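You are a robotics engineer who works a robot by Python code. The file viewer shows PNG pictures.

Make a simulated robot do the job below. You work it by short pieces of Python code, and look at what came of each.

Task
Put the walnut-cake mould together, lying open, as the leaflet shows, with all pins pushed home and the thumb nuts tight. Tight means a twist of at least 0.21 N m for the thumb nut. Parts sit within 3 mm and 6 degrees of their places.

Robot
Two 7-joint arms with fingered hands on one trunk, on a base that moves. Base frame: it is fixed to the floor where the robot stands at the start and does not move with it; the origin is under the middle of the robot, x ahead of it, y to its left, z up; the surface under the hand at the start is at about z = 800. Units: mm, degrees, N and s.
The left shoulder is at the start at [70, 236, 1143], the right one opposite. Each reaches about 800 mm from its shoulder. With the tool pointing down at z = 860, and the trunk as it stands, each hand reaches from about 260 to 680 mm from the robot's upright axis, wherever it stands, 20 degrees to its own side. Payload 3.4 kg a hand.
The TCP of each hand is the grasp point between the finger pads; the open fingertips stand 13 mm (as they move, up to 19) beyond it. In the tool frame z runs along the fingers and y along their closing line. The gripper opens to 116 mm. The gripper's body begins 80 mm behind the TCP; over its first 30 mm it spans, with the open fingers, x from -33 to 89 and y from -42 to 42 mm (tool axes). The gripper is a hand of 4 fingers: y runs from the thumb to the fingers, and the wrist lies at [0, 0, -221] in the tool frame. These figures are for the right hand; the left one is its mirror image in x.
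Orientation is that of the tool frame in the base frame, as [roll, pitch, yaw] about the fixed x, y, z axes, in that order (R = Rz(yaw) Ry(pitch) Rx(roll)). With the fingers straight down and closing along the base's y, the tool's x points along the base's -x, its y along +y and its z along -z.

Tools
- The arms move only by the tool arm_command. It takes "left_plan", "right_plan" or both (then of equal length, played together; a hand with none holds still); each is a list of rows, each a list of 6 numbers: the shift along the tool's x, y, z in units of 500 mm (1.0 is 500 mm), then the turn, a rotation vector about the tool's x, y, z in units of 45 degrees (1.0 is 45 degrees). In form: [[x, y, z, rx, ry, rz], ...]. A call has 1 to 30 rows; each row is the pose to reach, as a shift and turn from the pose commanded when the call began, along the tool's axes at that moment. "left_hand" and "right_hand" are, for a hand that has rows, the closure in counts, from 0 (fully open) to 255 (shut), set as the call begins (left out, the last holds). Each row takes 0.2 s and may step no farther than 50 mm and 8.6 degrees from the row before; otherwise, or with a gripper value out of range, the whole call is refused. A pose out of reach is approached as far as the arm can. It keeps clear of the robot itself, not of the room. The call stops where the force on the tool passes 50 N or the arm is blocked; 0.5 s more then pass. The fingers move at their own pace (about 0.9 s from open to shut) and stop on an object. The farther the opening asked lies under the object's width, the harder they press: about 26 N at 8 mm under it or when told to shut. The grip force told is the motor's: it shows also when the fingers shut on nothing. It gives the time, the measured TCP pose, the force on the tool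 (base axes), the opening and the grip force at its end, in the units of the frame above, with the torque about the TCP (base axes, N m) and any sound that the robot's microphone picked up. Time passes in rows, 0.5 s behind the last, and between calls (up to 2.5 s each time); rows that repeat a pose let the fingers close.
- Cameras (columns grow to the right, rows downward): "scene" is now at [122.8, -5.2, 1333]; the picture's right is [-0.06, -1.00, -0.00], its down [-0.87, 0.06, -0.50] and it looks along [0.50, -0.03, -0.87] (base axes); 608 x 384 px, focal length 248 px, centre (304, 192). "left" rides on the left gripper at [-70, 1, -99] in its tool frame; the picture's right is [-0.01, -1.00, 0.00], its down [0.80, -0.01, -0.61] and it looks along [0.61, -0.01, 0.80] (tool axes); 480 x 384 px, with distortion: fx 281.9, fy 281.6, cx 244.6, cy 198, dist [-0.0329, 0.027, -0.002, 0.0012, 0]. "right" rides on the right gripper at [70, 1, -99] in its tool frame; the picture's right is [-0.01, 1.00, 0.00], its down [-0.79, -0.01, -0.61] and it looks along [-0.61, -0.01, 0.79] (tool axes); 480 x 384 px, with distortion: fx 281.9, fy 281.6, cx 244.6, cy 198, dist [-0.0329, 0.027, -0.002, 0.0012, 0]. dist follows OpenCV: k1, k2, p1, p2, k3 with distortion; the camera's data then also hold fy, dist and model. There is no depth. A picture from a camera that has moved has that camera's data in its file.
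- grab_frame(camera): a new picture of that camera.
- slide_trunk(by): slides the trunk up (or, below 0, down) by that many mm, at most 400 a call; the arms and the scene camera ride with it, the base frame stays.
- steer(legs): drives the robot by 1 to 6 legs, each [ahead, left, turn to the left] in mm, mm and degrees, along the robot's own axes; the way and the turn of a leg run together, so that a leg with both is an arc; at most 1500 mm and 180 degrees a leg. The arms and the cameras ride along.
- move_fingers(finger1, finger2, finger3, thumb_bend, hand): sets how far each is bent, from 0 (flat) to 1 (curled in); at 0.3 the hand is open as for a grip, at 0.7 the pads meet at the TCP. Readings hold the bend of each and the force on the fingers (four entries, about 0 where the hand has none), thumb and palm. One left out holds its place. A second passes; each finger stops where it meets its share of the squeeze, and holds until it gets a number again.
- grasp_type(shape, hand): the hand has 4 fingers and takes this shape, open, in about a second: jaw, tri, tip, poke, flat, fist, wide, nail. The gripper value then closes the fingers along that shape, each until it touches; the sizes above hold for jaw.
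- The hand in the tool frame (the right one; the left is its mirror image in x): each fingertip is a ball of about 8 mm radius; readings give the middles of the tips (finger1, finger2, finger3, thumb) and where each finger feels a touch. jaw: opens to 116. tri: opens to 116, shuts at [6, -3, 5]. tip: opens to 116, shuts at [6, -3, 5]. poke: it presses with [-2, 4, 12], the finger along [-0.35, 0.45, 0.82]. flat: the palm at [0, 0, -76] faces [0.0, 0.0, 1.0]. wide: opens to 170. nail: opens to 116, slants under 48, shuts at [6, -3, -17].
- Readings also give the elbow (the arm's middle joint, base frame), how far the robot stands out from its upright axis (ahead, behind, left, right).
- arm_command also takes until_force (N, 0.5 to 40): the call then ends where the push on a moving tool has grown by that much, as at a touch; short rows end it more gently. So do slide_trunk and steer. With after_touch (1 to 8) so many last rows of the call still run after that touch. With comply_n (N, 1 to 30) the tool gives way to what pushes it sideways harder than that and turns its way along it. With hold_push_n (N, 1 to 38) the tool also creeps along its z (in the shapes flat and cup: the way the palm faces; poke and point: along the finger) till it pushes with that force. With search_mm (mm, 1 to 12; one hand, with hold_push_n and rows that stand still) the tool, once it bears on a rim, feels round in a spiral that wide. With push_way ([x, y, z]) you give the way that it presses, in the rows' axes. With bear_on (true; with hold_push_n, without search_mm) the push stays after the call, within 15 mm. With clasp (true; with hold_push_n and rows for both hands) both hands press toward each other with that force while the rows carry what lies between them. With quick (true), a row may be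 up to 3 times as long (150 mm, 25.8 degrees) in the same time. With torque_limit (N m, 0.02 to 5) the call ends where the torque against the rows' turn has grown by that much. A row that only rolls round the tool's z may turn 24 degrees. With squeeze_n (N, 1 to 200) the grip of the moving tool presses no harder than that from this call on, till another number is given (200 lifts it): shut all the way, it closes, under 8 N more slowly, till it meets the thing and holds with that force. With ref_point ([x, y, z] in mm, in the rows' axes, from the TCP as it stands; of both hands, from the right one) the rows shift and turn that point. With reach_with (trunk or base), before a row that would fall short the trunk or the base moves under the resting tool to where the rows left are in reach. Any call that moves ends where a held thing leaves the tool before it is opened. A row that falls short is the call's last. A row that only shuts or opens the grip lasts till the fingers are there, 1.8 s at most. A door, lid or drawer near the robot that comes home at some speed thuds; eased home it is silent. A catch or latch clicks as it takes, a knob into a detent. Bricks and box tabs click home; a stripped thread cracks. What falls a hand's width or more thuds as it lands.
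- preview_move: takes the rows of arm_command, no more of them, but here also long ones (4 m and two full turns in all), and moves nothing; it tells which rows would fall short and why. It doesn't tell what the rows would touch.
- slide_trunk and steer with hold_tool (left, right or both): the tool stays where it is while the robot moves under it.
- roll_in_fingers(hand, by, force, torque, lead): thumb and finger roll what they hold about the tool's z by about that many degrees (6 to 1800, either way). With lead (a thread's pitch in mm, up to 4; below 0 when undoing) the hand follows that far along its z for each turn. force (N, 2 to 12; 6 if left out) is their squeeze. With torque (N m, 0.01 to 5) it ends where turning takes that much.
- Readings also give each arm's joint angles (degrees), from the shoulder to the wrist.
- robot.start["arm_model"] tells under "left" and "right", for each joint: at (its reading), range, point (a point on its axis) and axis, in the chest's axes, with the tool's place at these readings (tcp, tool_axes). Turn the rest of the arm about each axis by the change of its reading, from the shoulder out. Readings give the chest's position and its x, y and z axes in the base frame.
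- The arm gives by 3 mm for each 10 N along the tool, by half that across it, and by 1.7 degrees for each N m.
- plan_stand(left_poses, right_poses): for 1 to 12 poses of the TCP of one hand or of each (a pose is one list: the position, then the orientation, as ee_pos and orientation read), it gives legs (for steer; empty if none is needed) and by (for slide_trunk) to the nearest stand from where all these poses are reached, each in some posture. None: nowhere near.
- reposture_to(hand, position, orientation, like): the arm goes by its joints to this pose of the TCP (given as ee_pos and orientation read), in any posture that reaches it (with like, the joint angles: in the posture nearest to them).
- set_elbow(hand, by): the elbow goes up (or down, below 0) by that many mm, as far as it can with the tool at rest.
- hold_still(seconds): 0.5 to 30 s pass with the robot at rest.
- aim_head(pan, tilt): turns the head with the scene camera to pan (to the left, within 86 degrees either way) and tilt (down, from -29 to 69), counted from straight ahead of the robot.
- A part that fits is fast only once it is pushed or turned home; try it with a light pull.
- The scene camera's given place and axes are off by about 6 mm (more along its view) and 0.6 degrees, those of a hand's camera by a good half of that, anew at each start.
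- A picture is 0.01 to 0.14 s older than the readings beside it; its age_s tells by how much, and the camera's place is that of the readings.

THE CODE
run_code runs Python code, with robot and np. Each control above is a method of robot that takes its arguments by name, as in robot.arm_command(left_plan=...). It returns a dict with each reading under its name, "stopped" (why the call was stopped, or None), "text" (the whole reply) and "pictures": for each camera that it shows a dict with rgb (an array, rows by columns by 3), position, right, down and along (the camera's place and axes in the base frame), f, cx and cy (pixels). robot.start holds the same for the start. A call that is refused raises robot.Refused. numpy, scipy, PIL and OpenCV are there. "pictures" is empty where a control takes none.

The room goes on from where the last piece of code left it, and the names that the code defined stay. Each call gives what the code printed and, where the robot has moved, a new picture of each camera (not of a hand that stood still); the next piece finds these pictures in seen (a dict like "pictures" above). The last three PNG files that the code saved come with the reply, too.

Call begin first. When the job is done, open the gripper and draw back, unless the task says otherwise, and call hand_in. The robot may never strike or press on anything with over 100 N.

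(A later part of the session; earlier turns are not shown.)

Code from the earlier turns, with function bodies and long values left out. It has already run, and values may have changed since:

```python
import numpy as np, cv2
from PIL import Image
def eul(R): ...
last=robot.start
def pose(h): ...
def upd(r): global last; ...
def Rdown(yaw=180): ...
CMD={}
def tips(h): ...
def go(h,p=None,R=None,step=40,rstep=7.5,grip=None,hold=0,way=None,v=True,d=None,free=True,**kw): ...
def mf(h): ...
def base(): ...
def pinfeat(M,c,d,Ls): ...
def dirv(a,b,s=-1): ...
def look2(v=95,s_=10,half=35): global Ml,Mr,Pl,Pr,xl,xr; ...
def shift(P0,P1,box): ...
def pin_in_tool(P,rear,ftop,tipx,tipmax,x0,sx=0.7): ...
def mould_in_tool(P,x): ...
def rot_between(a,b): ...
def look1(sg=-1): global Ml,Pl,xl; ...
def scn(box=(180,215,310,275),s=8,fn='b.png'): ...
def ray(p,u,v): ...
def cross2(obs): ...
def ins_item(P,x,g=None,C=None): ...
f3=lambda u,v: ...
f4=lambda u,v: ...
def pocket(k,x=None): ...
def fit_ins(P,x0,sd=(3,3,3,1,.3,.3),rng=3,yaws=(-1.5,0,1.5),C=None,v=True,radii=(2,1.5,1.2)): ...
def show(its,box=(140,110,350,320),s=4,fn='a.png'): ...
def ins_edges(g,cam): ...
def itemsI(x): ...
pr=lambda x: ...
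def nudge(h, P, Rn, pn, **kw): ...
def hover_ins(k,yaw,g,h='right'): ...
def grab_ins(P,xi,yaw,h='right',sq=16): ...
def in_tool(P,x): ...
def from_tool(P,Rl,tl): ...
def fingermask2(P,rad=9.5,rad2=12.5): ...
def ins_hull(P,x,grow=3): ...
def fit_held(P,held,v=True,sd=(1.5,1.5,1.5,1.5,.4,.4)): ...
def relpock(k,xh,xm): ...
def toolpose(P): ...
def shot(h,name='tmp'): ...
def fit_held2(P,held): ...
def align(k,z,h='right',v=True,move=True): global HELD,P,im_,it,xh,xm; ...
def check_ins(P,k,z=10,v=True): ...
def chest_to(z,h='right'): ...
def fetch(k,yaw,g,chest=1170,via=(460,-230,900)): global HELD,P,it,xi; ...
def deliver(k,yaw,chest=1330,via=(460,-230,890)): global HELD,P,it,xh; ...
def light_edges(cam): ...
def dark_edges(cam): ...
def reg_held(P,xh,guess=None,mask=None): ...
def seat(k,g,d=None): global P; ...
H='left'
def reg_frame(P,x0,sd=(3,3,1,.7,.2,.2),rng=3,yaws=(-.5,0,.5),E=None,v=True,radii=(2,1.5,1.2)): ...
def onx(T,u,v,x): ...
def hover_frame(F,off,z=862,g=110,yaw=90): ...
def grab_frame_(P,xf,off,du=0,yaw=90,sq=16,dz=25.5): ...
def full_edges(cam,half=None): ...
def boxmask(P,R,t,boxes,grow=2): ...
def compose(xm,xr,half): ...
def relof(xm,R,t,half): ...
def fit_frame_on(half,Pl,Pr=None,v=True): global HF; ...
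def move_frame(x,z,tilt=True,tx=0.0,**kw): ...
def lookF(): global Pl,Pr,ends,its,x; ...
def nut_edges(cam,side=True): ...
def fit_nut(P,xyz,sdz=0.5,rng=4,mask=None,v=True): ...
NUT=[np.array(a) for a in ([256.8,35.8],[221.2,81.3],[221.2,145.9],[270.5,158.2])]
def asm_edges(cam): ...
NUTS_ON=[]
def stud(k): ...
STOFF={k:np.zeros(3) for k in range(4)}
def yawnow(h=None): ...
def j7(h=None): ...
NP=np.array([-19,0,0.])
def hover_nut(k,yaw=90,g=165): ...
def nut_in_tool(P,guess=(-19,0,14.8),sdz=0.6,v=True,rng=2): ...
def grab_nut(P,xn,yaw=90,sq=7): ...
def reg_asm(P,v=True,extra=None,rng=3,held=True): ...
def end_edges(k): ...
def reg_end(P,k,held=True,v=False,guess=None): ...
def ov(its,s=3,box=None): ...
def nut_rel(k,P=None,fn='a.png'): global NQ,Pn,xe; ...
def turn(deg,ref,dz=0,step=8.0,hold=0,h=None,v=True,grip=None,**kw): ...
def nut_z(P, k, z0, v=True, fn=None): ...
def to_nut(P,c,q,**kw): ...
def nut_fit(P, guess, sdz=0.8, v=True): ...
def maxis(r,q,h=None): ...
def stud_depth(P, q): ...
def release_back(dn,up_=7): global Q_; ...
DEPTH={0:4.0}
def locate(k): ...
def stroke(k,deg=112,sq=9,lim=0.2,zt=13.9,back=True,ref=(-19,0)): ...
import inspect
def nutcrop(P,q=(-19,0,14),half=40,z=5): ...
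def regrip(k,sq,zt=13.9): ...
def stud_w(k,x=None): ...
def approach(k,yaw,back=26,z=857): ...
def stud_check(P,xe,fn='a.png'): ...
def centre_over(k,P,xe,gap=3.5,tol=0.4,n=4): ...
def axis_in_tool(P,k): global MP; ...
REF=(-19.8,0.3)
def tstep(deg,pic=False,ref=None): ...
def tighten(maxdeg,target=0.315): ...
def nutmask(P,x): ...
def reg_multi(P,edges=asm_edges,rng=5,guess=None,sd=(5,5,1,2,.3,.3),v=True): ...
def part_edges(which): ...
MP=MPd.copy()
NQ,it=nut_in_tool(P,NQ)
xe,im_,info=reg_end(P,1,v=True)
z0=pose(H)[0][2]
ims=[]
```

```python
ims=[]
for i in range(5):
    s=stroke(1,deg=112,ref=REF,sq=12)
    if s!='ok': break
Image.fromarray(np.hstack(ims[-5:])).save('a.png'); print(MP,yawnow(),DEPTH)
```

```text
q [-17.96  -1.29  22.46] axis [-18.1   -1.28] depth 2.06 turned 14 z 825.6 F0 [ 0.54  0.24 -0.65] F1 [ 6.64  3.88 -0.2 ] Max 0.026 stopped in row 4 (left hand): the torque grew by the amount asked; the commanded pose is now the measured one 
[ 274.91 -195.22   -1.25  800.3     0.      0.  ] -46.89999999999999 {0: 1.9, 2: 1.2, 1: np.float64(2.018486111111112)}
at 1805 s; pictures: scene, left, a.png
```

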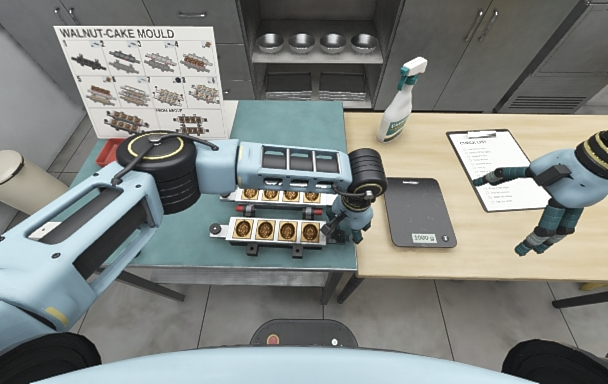

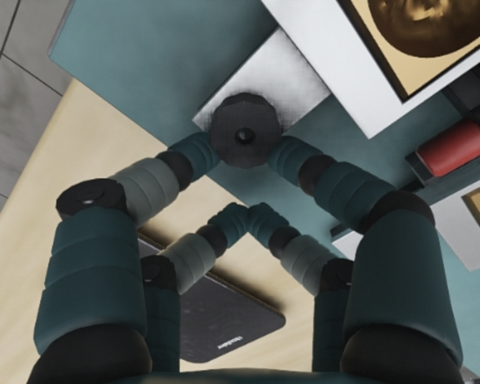

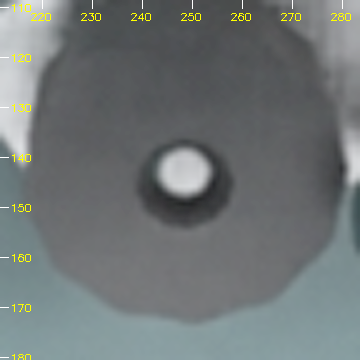

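```python
AIM=-18.2; REF=(-19.0,0.3)
src=inspect.getsource(stroke).replace("e=q-[-19,0,zt]","e=q-[AIM,0,zt]"); exec(src)
src=inspect.getsource(regrip).replace("e=q-[-19,0,zt]","e=q-[AIM,0,zt]"); exec(src)
ims=[]
release_back(12); print(yawnow())
for i in range(5):
    s=stroke(1,deg=112,ref=REF,sq=10)
    if s!='ok': break
Image.fromarray(np.hstack(ims[-5:])).save('a.png'); print(MP,yawnow(),DEPTH)
```

```text
-34.800000000000004
q [-24.94  -0.63  21.37] axis [-24.94  -0.54] depth 1.21 turned 99 z 827.0 F0 [ 0.3   0.16 -0.38] F1 [ 7.8  -0.69 -0.21] Max -0.007 stopped in row 15 (left hand): the torque grew by the amount asked; the commanded pose is now the measured one 
[ 272.98 -194.54   -1.25  800.3     0.      0.  ] -133.8 {0: 1.9, 2: 1.2, 1: np.float64(1.7847361111111122)}
at 1816 s; pictures: scene, left, a.png
```

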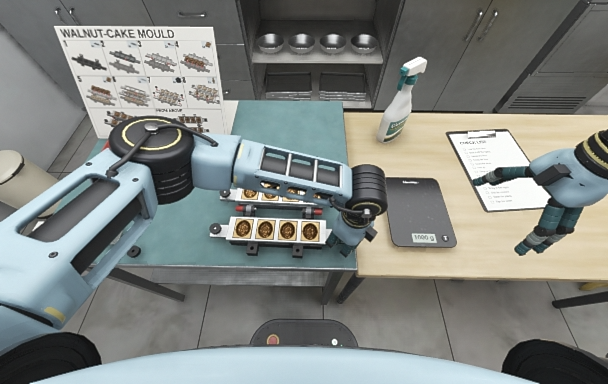

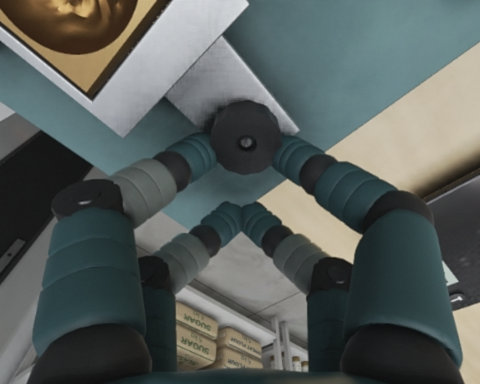

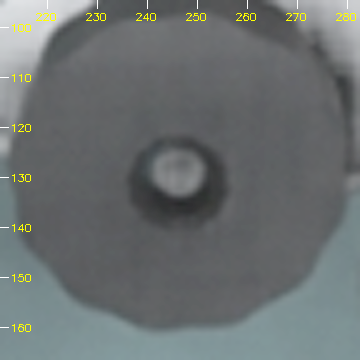

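```python
ims=[]
release_back(96); print(yawnow())
r=regrip(1,18); ims=[]
for i in range(8):
    m=tstep(5,pic=True)
    if m>0.33 or np.linalg.norm(mf(H)[:2])>5.5: break
Image.fromarray(np.hstack(ims[-6:])).save('a.png')
```

```text
-37.09999999999999
q [-16.6   -3.63  21.05] axis [-15.92  -4.26  22.82] depth 1.7052240075900258 F [ 0.24 -0.3  -0.99] [-0.02, -0.03, -0.02] [15.9, 0.0, 0.1, 0.1, 16.5, 0.1] 13.7 [[-19.4, 15.2, 5.7], None, None, [-17.9, -12.4, 3.4]] z 826.1
yaw -42.2 F [ 1.04 -1.01 -1.85] Mz 0.02 Max 0.039 17.1 17.6  
yaw -47.2 F [-1.49 -1.9  -0.12] Mz -0.04 Max -0.004 16.0 17.7  
yaw -52.1 F [-1.08 -1.73 -1.16] Mz -0.01 Max 0.023 17.3 17.7  
yaw -57.4 F [-0.5  -0.41 -0.68] Mz 0.02 Max 0.028 18.0 18.1  
yaw -62.4 F [-0.59 -1.73  0.17] Mz 0.02 Max 0.053 16.5 18.7  
yaw -67.0 F [-0.22 -1.01 -1.73] Mz 0.02 Max 0.039 19.3 18.6  
yaw -72.4 F [-0.6  -0.22 -0.45] Mz 0.03 Max 0.034 17.8 17.9  
yaw -77.3 F [-2.04 -0.66 -0.21] Mz 0.02 Max 0.032 17.2 18.4
at 1836 s; pictures: scene, left, a.png
```

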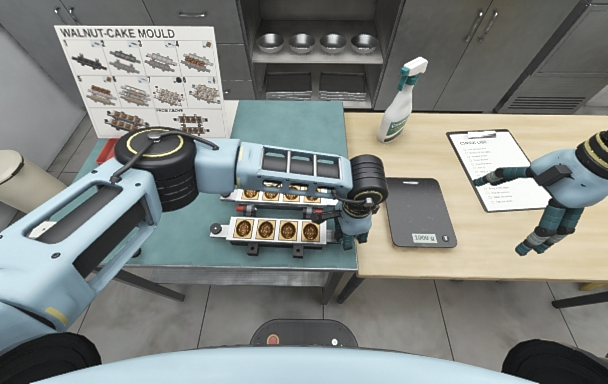

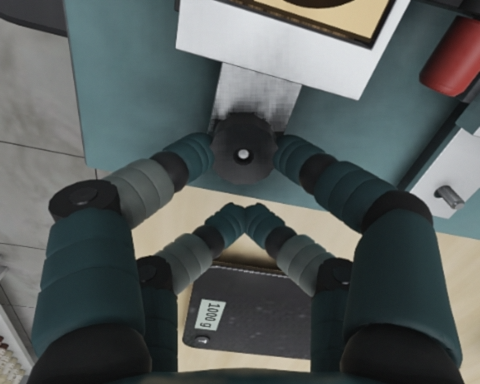

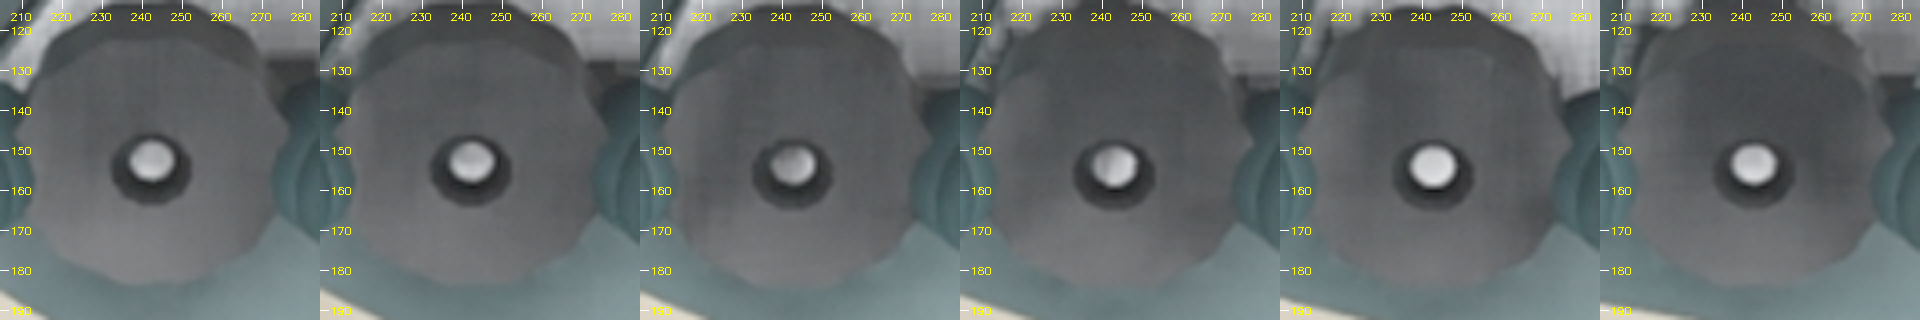

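```python
y0=yawnow(); r=turn(68,REF,hold=3,torque_limit=0.2,v=False); print(r.get('stopped'),maxis(r,NP),r[H+'_wrist_force'],yawnow())
ims=[]
if not r.get('stopped'):
    release_back(112)
    for i in range(4):
        s=stroke(1,deg=112,ref=REF,sq=10)
        if s!='ok': break
    Image.fromarray(np.hstack(ims[-5:])).save('a.png'); print(MP,yawnow(),DEPTH)
```

```text
None 0.1551128686920214 [-1.4, -2.1, -0.6] -145.0
q [-18.78  -1.    20.35] axis [-18.11  -1.71] depth 1.54 turned 41 z 826.2 F0 [ 0.17  0.37 -0.45] F1 [ 1.21  2.32 -0.19] Max 0.086 stopped in row 6 (left hand): the torque grew by the amount asked; the commanded pose is now the measured one 
[ 272.83 -193.53   -1.25  800.3     0.      0.  ] -74.1 {0: 1.9, 2: 1.2, 1: np.float64(1.68863888888889)}
at 1850 s; pictures: scene, left, a.png
```

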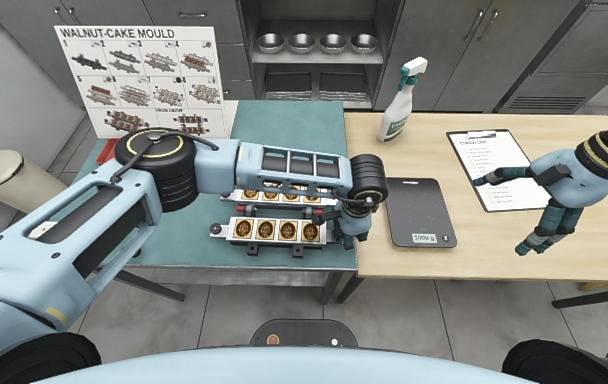

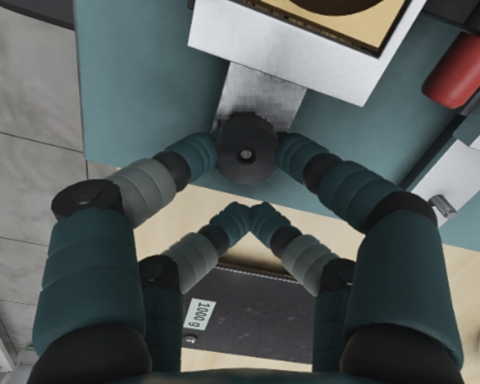

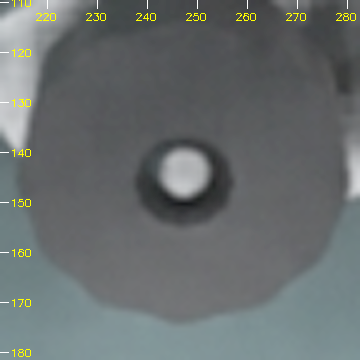

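```python
def tighten(maxdeg,target=0.31,dg=5):
    ms=[0]; tot=0
    while tot<maxdeg:
        ms.append(tstep(dg,pic=(len(ms)%2==1))); tot+=dg
        if np.mean(ms[-2:])>target or ms[-1]>0.37: return 'tight',tot
        if np.linalg.norm(mf(H)[:2])>5.5: return 'side',tot
    return 'end',tot
release_back(38); print(yawnow()); DEPTH[1]=1.5
r=regrip(1,20); ims=[]
s,tot=tighten(100); print(s,tot)
Image.fromarray(np.hstack(ims[-6:])).save('a.png')
```

```text
-36.4
q [-18.02   0.72  21.44] axis [-17.42  -0.03  22.93] depth 1.2845558279020999 F [-0.04 -0.38 -0.01] [-0.07, -0.01, 0.09] [18.3, 0.1, 0.0, 0.0, 18.6, 0.0] 16.5 [[-19.3, 12.8, 3.8], None, None, [-17.5, -14.2, 4.4]] z 826.6
yaw -41.0 F [ 0.61 -1.35  0.14] Mz 0.16 Max 0.186 19.3 20.8  
yaw -46.0 F [ 0.47 -0.86 -0.02] Mz 0.18 Max 0.196 19.7 20.5  
yaw -50.9 F [-0.18 -0.72  0.22] Mz 0.19 Max 0.204 19.6 20.3  
yaw -56.1 F [ 1.4  -1.62  0.18] Mz 0.23 Max 0.261 19.8 20.6  
yaw -60.8 F [-1.04 -1.39  0.3 ] Mz 0.26 Max 0.286 20.0 21.6  
yaw -65.8 F [-1.06 -0.79 -0.2 ] Mz 0.27 Max 0.285 21.2 21.4  
yaw -70.9 F [ 1.08 -0.25  0.11] Mz 0.26 Max 0.265 22.0 21.3  
yaw -76.4 F [ 5.31 -1.78  0.15] Mz 0.08 Max 0.114 18.4 17.4  
side 40
at 1871 s; pictures: scene, a.png
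```

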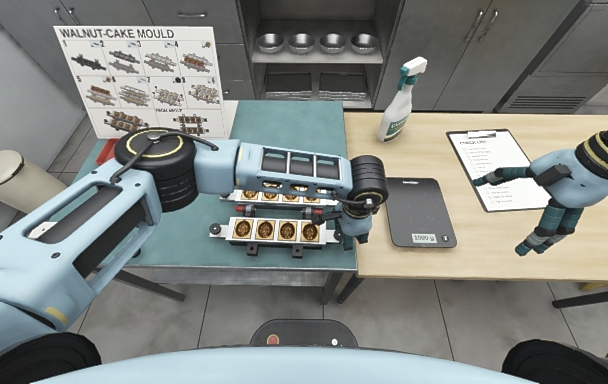

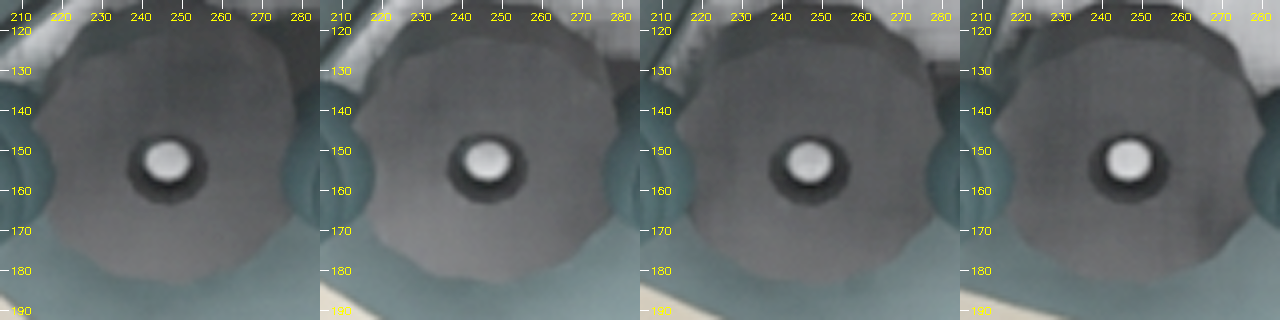

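```python
release_back(30); print(yawnow())
r=regrip(1,24); ims=[]
s,tot=tighten(80,dg=4); print(s,tot)
Image.fromarray(np.hstack(ims[-6:])).save('a.png')
```

```text
-46.5
q [-19.32  -1.32  23.1 ] axis [-18.87  -2.09  24.59] depth 0.5319897577985699 F [ 0.17 -0.95 -2.28] [-0.05, 0.06, -0.12] [24.2, 0.1, 0.0, 0.0, 23.7, 0.1] 14.7 [[-17.5, 15.6, 4.6], None, None, [-19.2, -12.3, 3.9]] z 824.9
yaw -50.4 F [ 0.03 -2.72 -0.22] Mz 0.04 Max 0.092 22.4 23.6  
yaw -54.1 F [-0.45 -2.74  0.29] Mz 0.1 Max 0.152 21.9 23.6  
yaw -57.9 F [ 0.5  -0.38  0.19] Mz 0.21 Max 0.217 23.8 22.9  
yaw -62.0 F [ 0.27 -2.01 -2.06] Mz 0.27 Max 0.308 26.5 26.1  
yaw -65.8 F [-0.95 -2.76  0.01] Mz 0.33 Max 0.382 24.7 27.1  
tight 20
at 1887 s; pictures: scene, left, a.png
```

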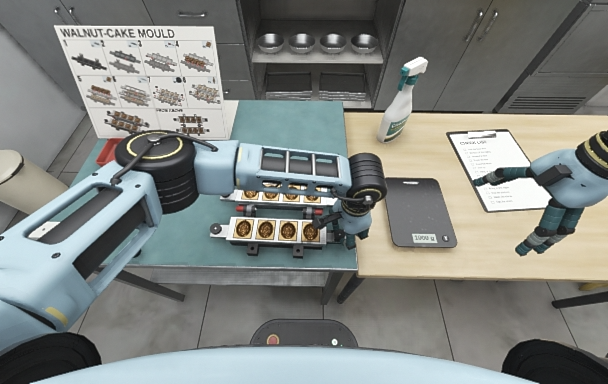

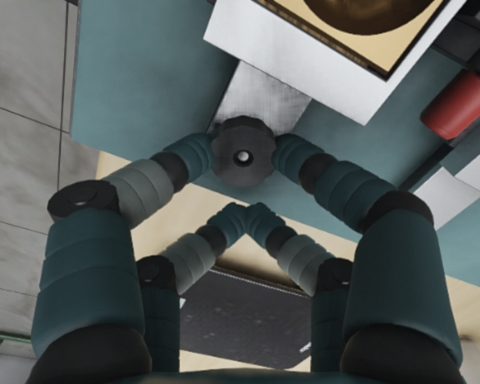

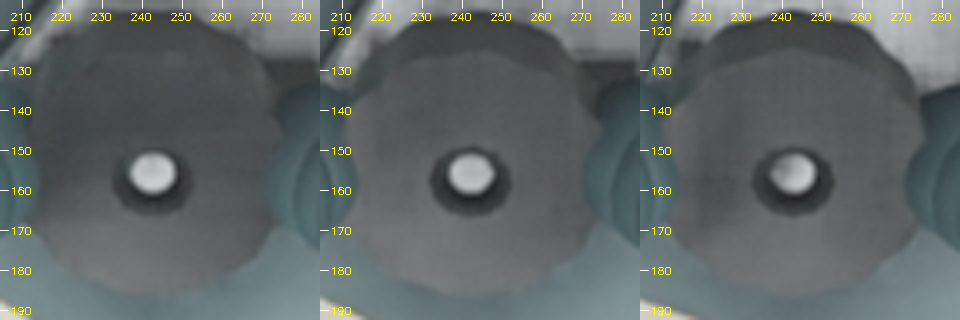

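```python
for i in range(2):
    r=upd(robot.hold_still(seconds=0.5)); print(r[H+'_moment'],mf(H),'%.3f'%maxis(r,NP))
r=turn(-3,REF,step=2,hold=2,v=False)
release_back(20,up_=10); NUTS_ON.append(1)
go(H,d=[0,0,45],step=12,grip=165,v=False)
go(H,[262,0,885],Rdown(345),step=30,v=False); go(H,[245,140,885],Rdown(355),step=25,v=False)
P,xn,it=hover_nut(2,yaw=355); print(j7(H),pose(H)[0])
Image.fromarray(ov([it],3,(0,0,480,300))).save('a.png')
```

```text
[0.0, -0.01, 0.28] [1.89 1.97 0.13] 0.328
[-0.01, -0.02, 0.33] [ 2.08  2.23 -0.26] 0.383
nut [220.93 147.76 799.59] [44] 0.28
113.1 [241.4 143.8 835.7]
at 1900 s; pictures: scene, left, a.png
```

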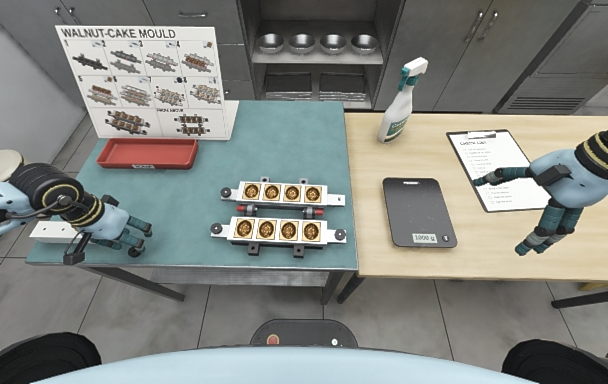

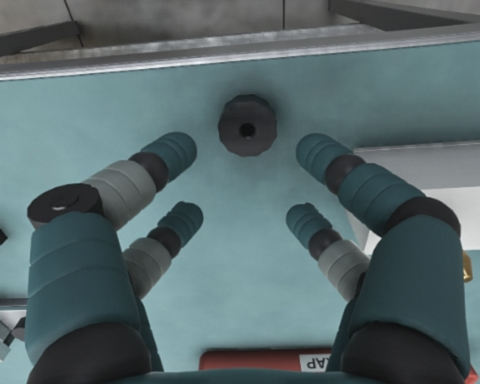

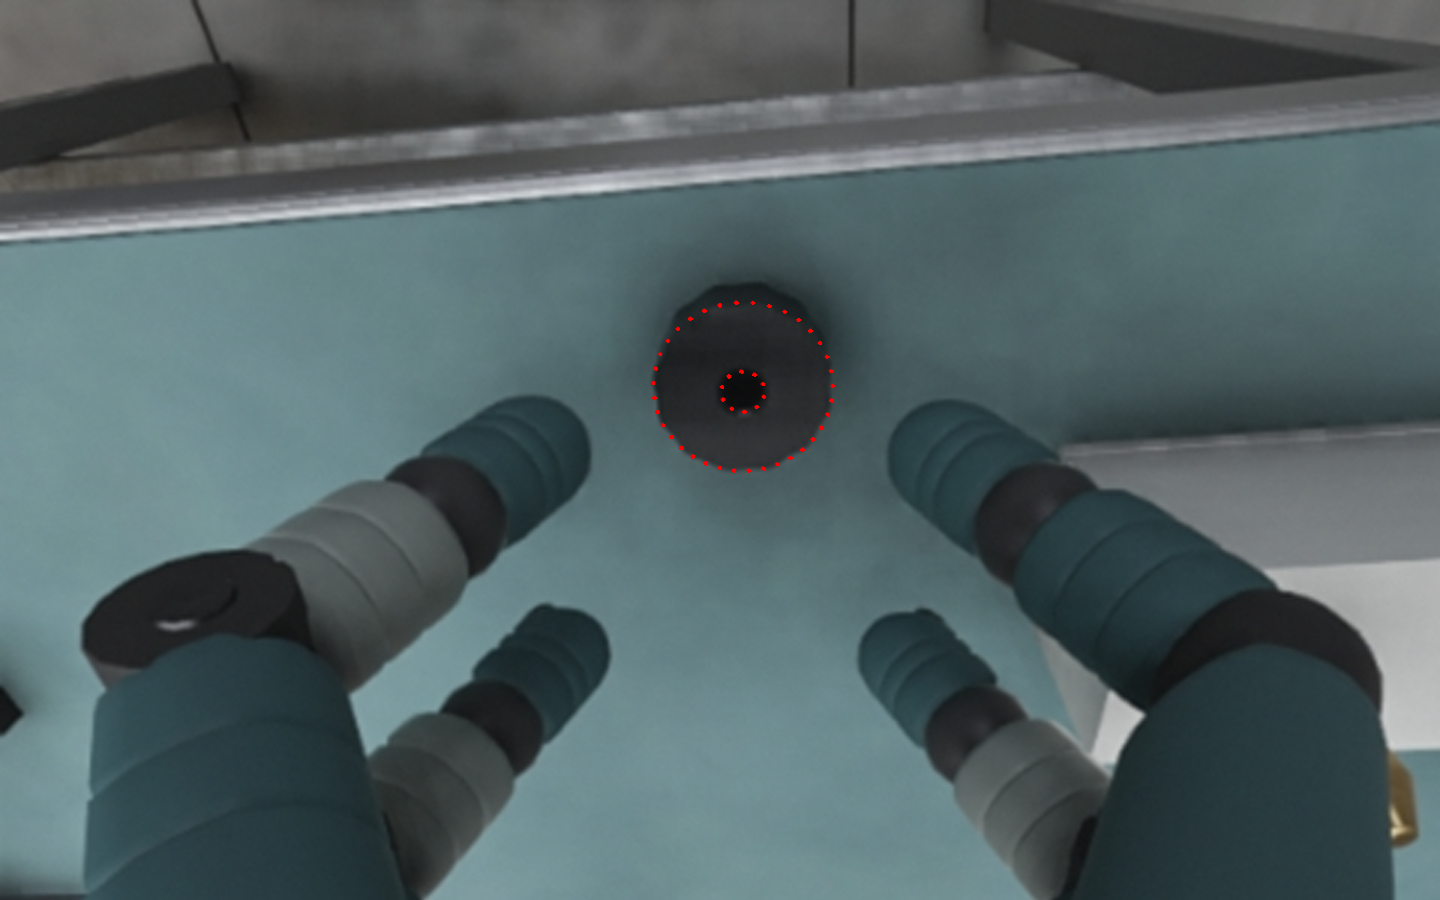

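```python
NUT[2]=xn[:2]
def grab_nut(P,xn,yaw=90,sq=7):
    R=Rdown(yaw); c=np.r_[xn[:2],0]-R@NP
    nudge(H,P,R,[c[0],c[1],819],step=6,v=False)
    r=go(H,d=[0,0,-8],step=0.8,until_force=1.8,free=False)
    go(H,d=[0,0,0.7],hold=2,free=False,v=False)
    if mf(H)[2]>0.6: go(H,d=[0,0,0.7],hold=2,free=False,v=False)
    P2=shot(H); q,it=nut_in_tool(P2,rng=3)
    e=R@((q-NP)*[1,1,0]); 
    r=go(H,d=(e*0.7 if np.linalg.norm(e)>1 else 0*e),grip=255,squeeze_n=sq,hold=9,free=False); print(r[H+'_finger forces'],tips(H).tolist(),mf(H))
    return r
go(H,d=[0,0,15],v=False)
P,xn,it=hover_nut(2,yaw=315,g=175)
r=grab_nut(P,xn,yaw=315)
go(H,d=[0,0,12],step=3,free=False,v=False)
P=shot(H); NQ,it=nut_in_tool(P); print(last[H+'_finger forces'],last[H+'_finger_gap'])
```

```text
nut [222.19 146.33 799.39] [43] 0.33
l t 1906.5 pos [235.8 133.1 813.5] ori [-179.9    0.   -44.9] F [0.6, -0.1, 0.7] M [-0.02, 0.01, 0.01] gap 36.3 ff 0.0
  >> left_touch: [[-17.6, 28.4, 13.6], -, -, -]
  >> stopped in row 10 (left hand): force reached
nut in tool [-18.2    0.01  14.84]
l t 1909.8 pos [235.5 133.1 814. ] ori [-179.8    0.   -44.9] F [-0.1, 0.0, 0.9] M [0.0, -0.02, 0.0] gap 15.2 ff 3.4
  >> left_touch: [[-19.7, 14.8, 5.0], -, -, [-20.0, -12.8, 3.4]]
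[3.2, 0.0, 0.1, 0.0, 3.3, 0.1] [[-19.3, 21.0, 4.7], [19.2, 5.9, 4.1], [19.1, -6.7, 4.1], [-19.0, -19.6, 4.1]] [ 0.04 -0.27  0.17]
nut in tool [-18.81   0.88  14.87]
[3.2, 0.0, 0.1, 0.0, 3.3, 0.0] 15.2
at 1911 s; pictures: scene, left
```

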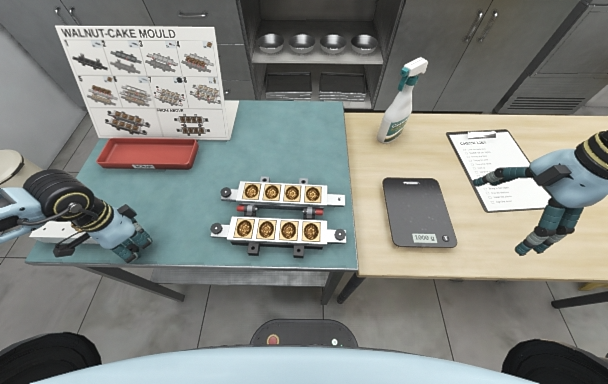

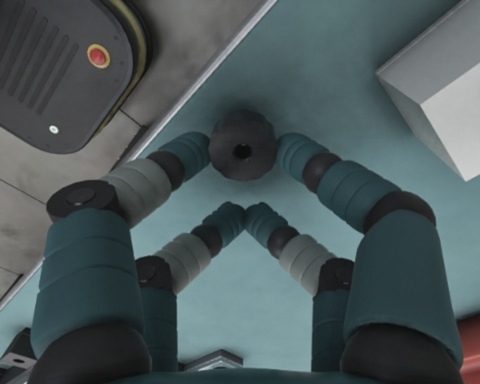

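```python
go(H,d=[30,-30,0],step=8,v=False); go(H,d=[0,0,-7],step=2,free=False,v=False)
r=go(H,d=[0,0,-5.5],step=0.8,until_force=2,free=False)
go(H,d=[0,0,0.3],grip=190,hold=4,free=False,v=False)
go(H,d=[0,0,0.5],hold=2,free=False,v=False); print(mf(H))
P=shot(H); q,it=nut_in_tool(P,rng=3)
e=CMD[H][1]@((q-NP)*[1,1,0])
r=go(H,d=(e*0.7 if np.linalg.norm(e)>1 else 0*e),grip=255,squeeze_n=7,hold=9,free=False); print(r[H+'_finger forces'],mf(H))
go(H,d=[0,0,12],step=3,free=False,v=False)
P=shot(H); NQ,it=nut_in_tool(P); print(last[H+'_finger forces'],last[H+'_finger_gap'])
```

```text
l t 1915.7 pos [266.4 102.2 814.2] ori [-179.6   -0.3  -45. ] F [0.0, 0.0, 0.6] M [-0.02, -0.03, 0.0] gap 15.2 ff 2.7
  >> left_touch: [[-20.2, 14.9, 5.1], -, -, [-20.1, -12.5, 3.7]]
[ 0.14  0.06 -0.04]
nut in tool [-19.24   0.83  14.82]
l t 1920.6 pos [266.1 102.2 814.5] ori [-179.6   -0.3  -45. ] F [-0.6, 0.2, -0.7] M [-0.01, -0.03, 0.01] gap 16.7 ff 3.9
  >> left_touch: [[-21.2, 14.4, 4.0], -, -, [-21.9, -14.4, 4.6]]
[2.7, 0.1, 0.1, 0.1, 2.8, 0.0] [-0.05 -0.24  0.19]
nut in tool [-19.77   0.13  14.81]
[2.7, 0.0, 0.1, 0.0, 2.8, 0.0] 16.7
at 1922 s; pictures: scene, left
```

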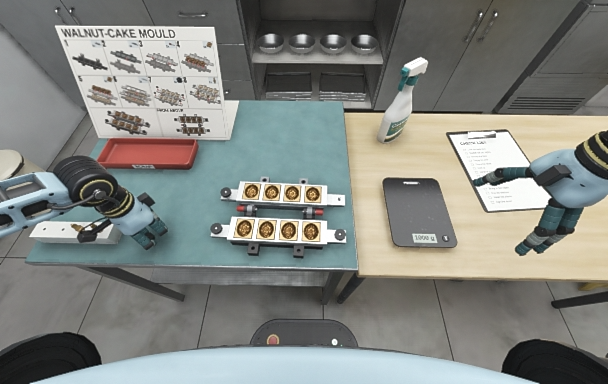

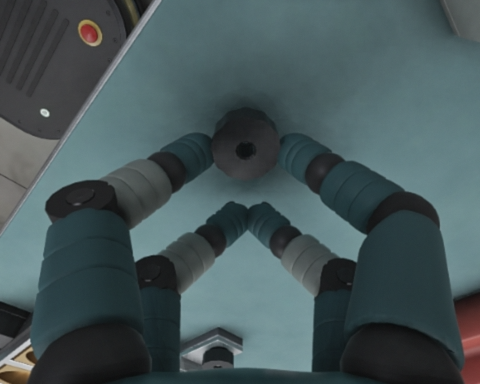

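```python
def repinch(dy):
    global NQ
    go(H,d=[0,0,-7],step=2,free=False,v=False)
    r=go(H,d=[0,0,-5.2],step=0.8,until_force=2,free=False,v=False)
    go(H,d=[0,0,0.3],grip=186,hold=4,free=False,v=False)
    turn(dy,(-19,0),step=4,hold=2,v=False); print(mf(H))
    if mf(H)[2]>0.6: go(H,d=[0,0,0.7],hold=2,free=False,v=False)
    P=shot(H); q,it=nut_in_tool(P,rng=3); ims.append(nutcrop(P,half=50,z=4))
    e=CMD[H][1]@((q-[-18.5,0,0])*[1,1,0])
    r=go(H,d=(e*0.8 if np.linalg.norm(e)>0.6 else 0*e),grip=255,squeeze_n=7,hold=9,free=False); print(r[H+'_finger forces'],mf(H))
    go(H,d=[0,0,12],step=3,free=False,v=False)
    P=shot(H); NQ,it=nut_in_tool(P); print(last[H+'_finger forces'],last[H+'_finger_gap']); ims.append(nutcrop(P,half=50,z=4))
ims=[]; repinch(-12); Image.fromarray(np.hstack(ims)).save('a.png')
```

```text
[ 0.21 -0.02  0.22]
nut in tool [-20.2    0.27  15.01]
l t 1929.7 pos [268.5 106.7 813.8] ori [179.8  -0.4 -33. ] F [-0.6, -0.4, 0.1] M [0.0, -0.01, 0.01] gap 14.8 ff 7.1
  >> left_touch: [[-19.3, 11.8, 4.8], -, -, [-18.0, -13.7, 4.1]]
[5.6, 0.0, 0.1, 0.0, 5.4, 0.0] [-0.09 -0.16  0.29]
nut in tool [-19.05  -0.75  14.82]
[5.8, 0.0, 0.1, 0.0, 5.8, 0.1] 13.8
at 1931 s; pictures: scene, left, a.png
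```

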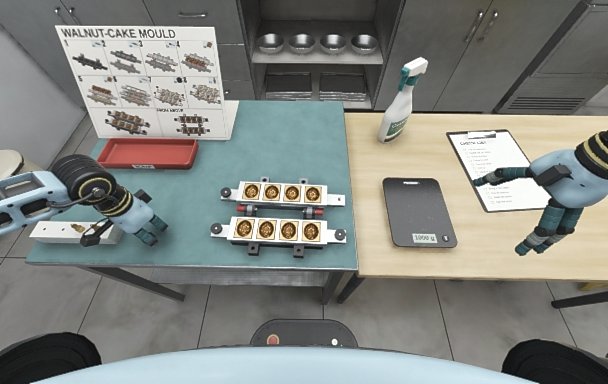

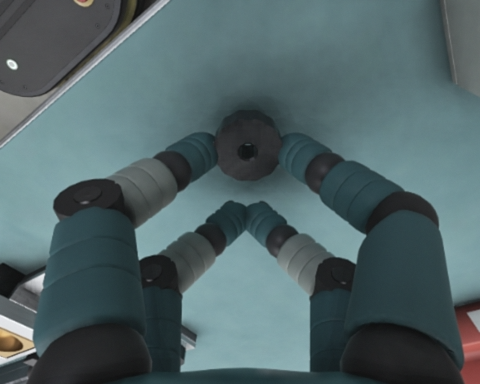

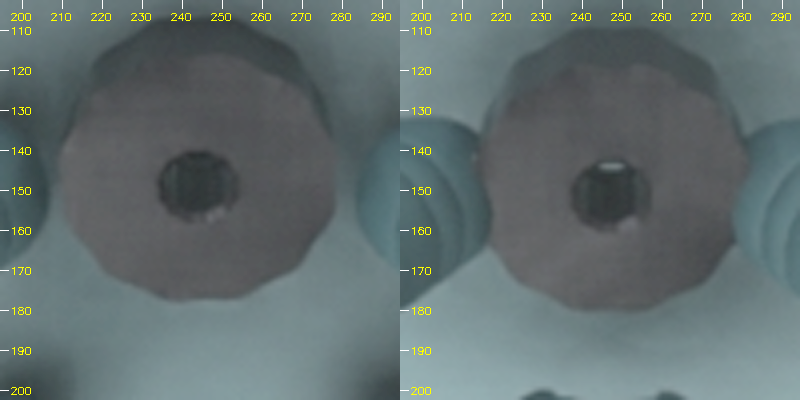

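```python
MP=np.array([274.0,-194.5,-2.0,800.3,0,0])
go(H,d=[0,0,50],step=8,v=False)
go(H,[380,-200,878],Rdown(340),step=16,rstep=4,v=False); print(j7(H),last[H+'_finger forces'])
approach(3,345); print(j7(H),pose(H)[0])
P=shot(H); NQ,it=nut_in_tool(P,NQ)
xe,im_,info=reg_end(P,3,v=True)
Image.fromarray(ov([im_,it],3,(0,0,480,300))).save('b.png'); stud_check(P,xe); print(stud_w(3))
```

```text
135.9 [5.5, 0.0, 0.0, 0.1, 5.5, 0.0]
131.8 [ 416.4 -361.7  856.3]
nut in tool [-18.77  -0.91  15.18]
end [ 373.36 -351.22   -2.09  799.77   -0.05    0.08] [98] 0.11
[ 372.8  -349.49  822.3 ]
at 1942 s; pictures: scene, left, b.png, a.png
```

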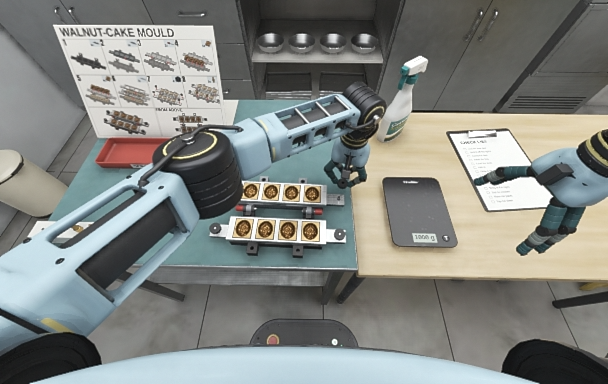

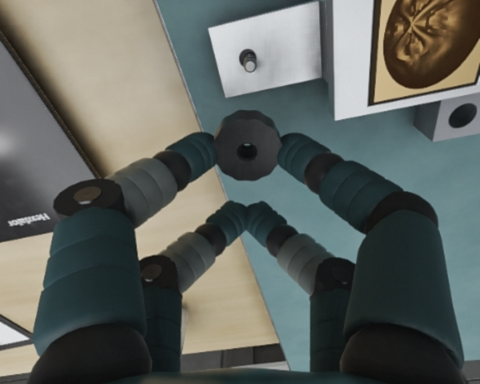

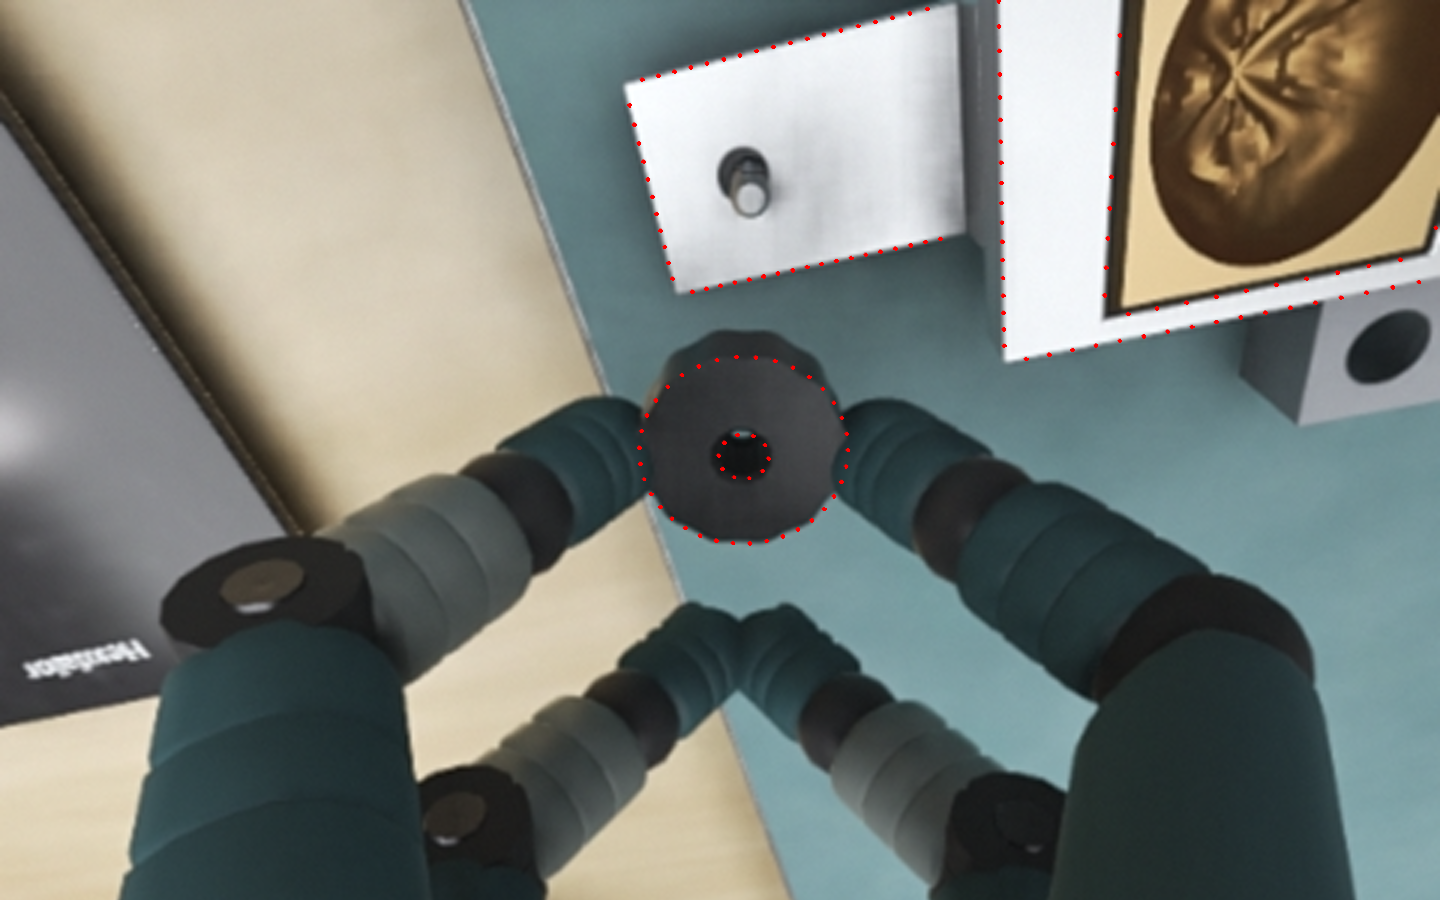

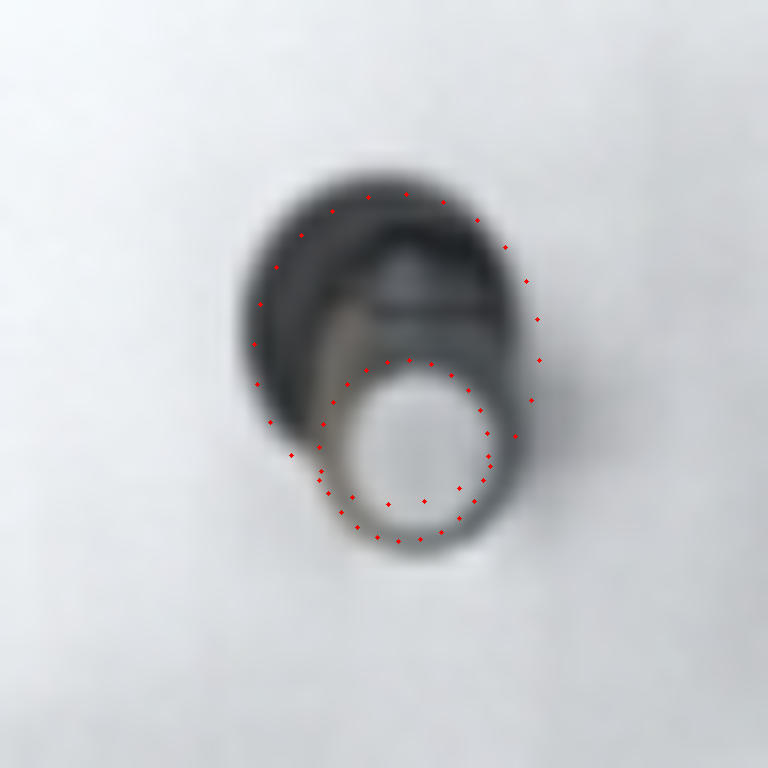

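```python
STOFF[3]=np.array([0,0.4,0]); MP[:2]+=xe[:2]+[0,0.4]-stud_w(3)[:2]
R=Rdown(15); c=stud_w(3)-R@NQ
go(H,[c[0],c[1],857],R,step=8,rstep=4,hold=2,v=False); print(j7(H))
P=shot(H); NQ,it=nut_in_tool(P,NQ); xe,im_,info=reg_end(P,3,v=True)
d=centre_over(3,P,xe,tol=0.5); print(pose(H)[0],eul(pose(H)[1]),j7(H))
if np.linalg.norm(d[:2])<0.7:
    r=go(H,d=[-d[0]*.5,-d[1]*.5,-(d[2]+7)],step=0.8,until_force=2.0,free=False)
    d=nut_rel(3); r=upd(robot.hold_still(seconds=0.5)); print(mf(H),r[H+'_finger forces'])
```

```text
169.4
nut in tool [-18.73  -0.9   15.3 ]
end [ 371.48 -349.38   -2.21  801.19    0.1     0.12] [86] 0.14
nut [-18.83  -0.99  15.25] rel to stud top [ 0.69 -0.95  3.61] end [ 372.78 -348.54   -2.19  801.59    0.1     0.11] [81] 0.17
nut [-18.84  -0.76  15.25] rel to stud top [-0.91  0.44  2.87] end [ 373.09 -349.85   -2.21  801.05    0.04    0.08] [90] 0.16
nut [-19.    -0.87  15.16] rel to stud top [ 0.93 -0.5   3.13] end [ 373.84 -350.05   -2.15  800.64    0.04    0.11] [83] 0.16
nut [-18.88  -0.92  15.15] rel to stud top [0.32 0.11 3.35] end [ 372.81 -349.9    -2.11  801.04    0.05    0.07] [84] 0.13
[ 393.2 -345.   842.6] [179.9   0.1  14.9] 168.4
l t 1952.8 pos [ 393.5 -344.9  830.6] ori [179.8   0.1  14.8] F [0.6, 0.3, -0.6] M [0.0, -0.02, -0.04] gap 13.6 ff 6.9
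  >> left_touch: [[-19.2, 12.4, 5.0], -, -, [-18.2, -13.8, 4.1]]
nut [-18.62  -0.97  15.11] rel to stud top [ 0.37 -0.03 -6.36] end [ 373.27 -348.76   -2.21  800.86    0.05    0.07] [72] 0.2
[ 0.89  0.99 -0.33] [5.6, 0.0, 0.0, 0.0, 5.9, 0.0]
at 1953 s; pictures: scene, left, a.png
```

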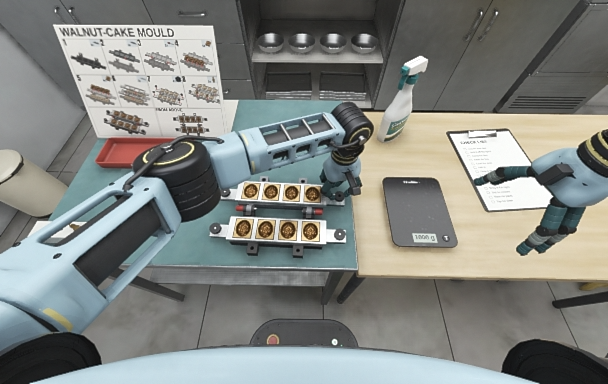

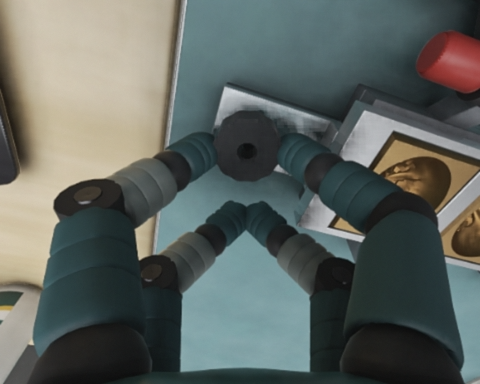

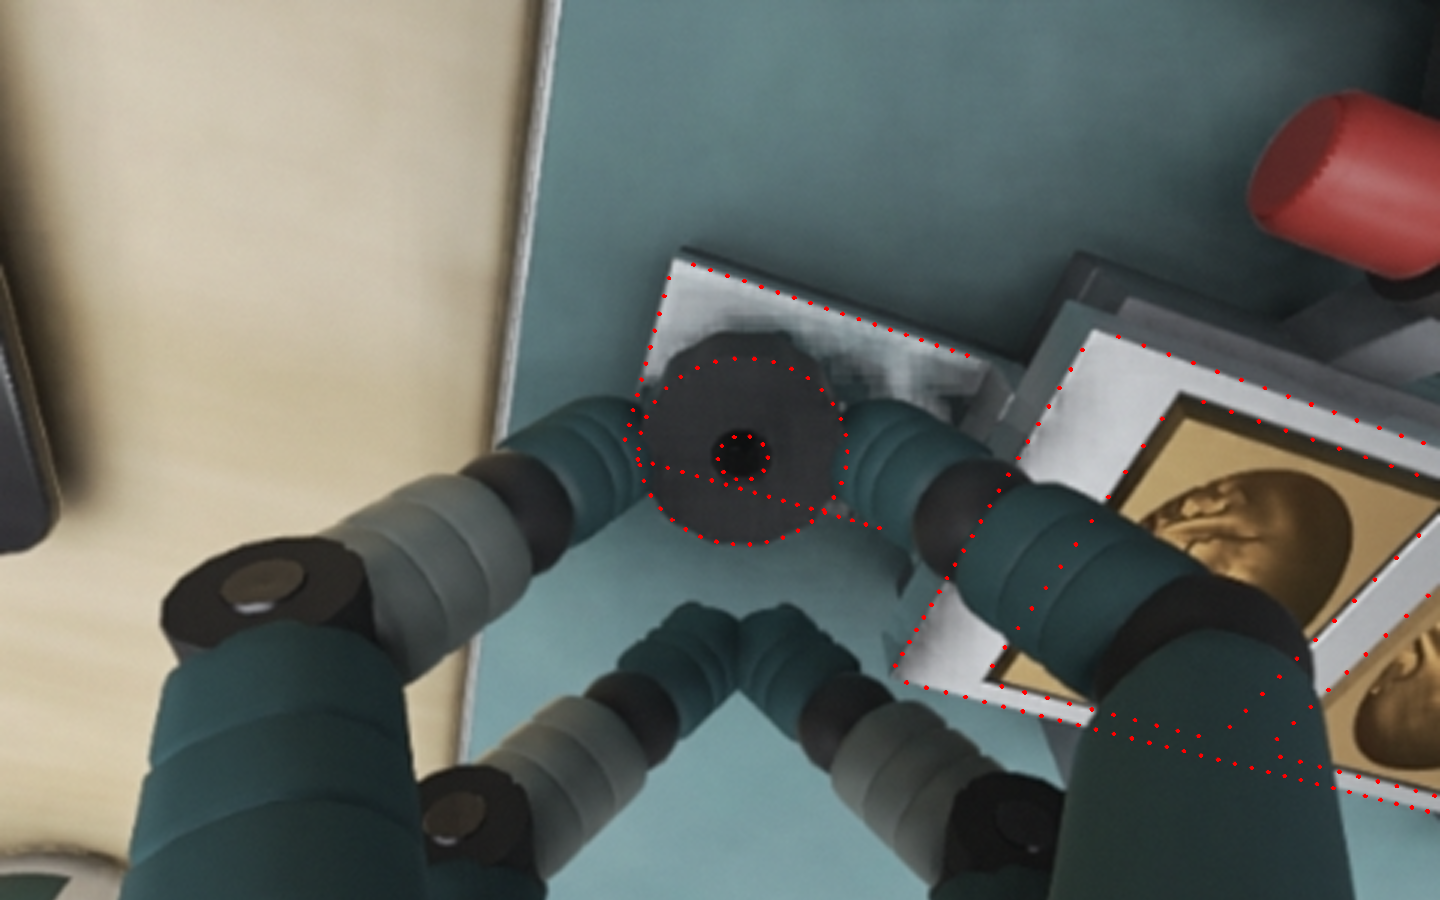

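```python
z0=pose(H)[0][2]
r=turn(162,NQ+[-0.6,0.3,0],hold=3,hold_push_n=1.8,torque_limit=0.14); print('dz',pose(H)[0][2]-z0, yawnow())
d=nut_rel(3); print(stud_depth(Pn,NQ))
DEPTH[3]=4.7; ims=[]
if not r.get('stopped'):
    release_back(112); print(yawnow(),pose(H)[0],j7(H))
    for i in range(3):
        s=stroke(3,deg=112,ref=REF)
        if s!='ok': break
    Image.fromarray(np.hstack(ims)).save('b.png'); print(MP,yawnow())
```

```text
l t 1958.3 pos [ 356.  -359.4  830.5] ori [-179.7    0.  -147.2] F [-2.1, -1.7, 1.2] M [0.03, 0.02, 0.05] gap 13.7 ff 7.2
  >> left_touch: [[-19.1, 12.5, 5.1], -, -, [-18.6, -13.9, 4.8]]
   j7 15.3 mean [-1.67 -2.63  0.58] [6.3, 0.1, 0.0, 0.0, 6.3, 0.0]
dz 0.0 -147.20000000000002
nut [-17.74  -0.95  15.08] rel to stud top [-0.29 -0.31 -8.05] end [ 372.18 -349.89   -1.89  799.91    0.02   -0.04] [69] 0.14
5.061037982516972
-35.1 [ 389.5 -360.   836.3] 119.1
q [-17.35  -0.16  20.98] axis [-17.73  -0.1 ] depth 4.4 turned 112 z 829.8 F0 [ 0.01 -0.05 -0.11] F1 [ 2.73 -0.73  0.04] Max 0.024  
q [-18.22  -0.95  21.66] axis [-18.49  -0.97] depth 4.25 turned 112 z 829.0 F0 [-0.01  0.04  0.1 ] F1 [ 2.27  0.91 -0.25] Max 0.053  
q [-17.87  -0.18  21.03] axis [-18.29  -0.16] depth 3.97 turned 112 z 827.9 F0 [-0.19  0.54 -0.37] F1 [3.   3.   0.08] Max 0.033  
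[ 274.14 -194.59   -2.    800.3     0.      0.  ] -34.5
at 1999 s; pictures: scene, left, a.png, b.png
```

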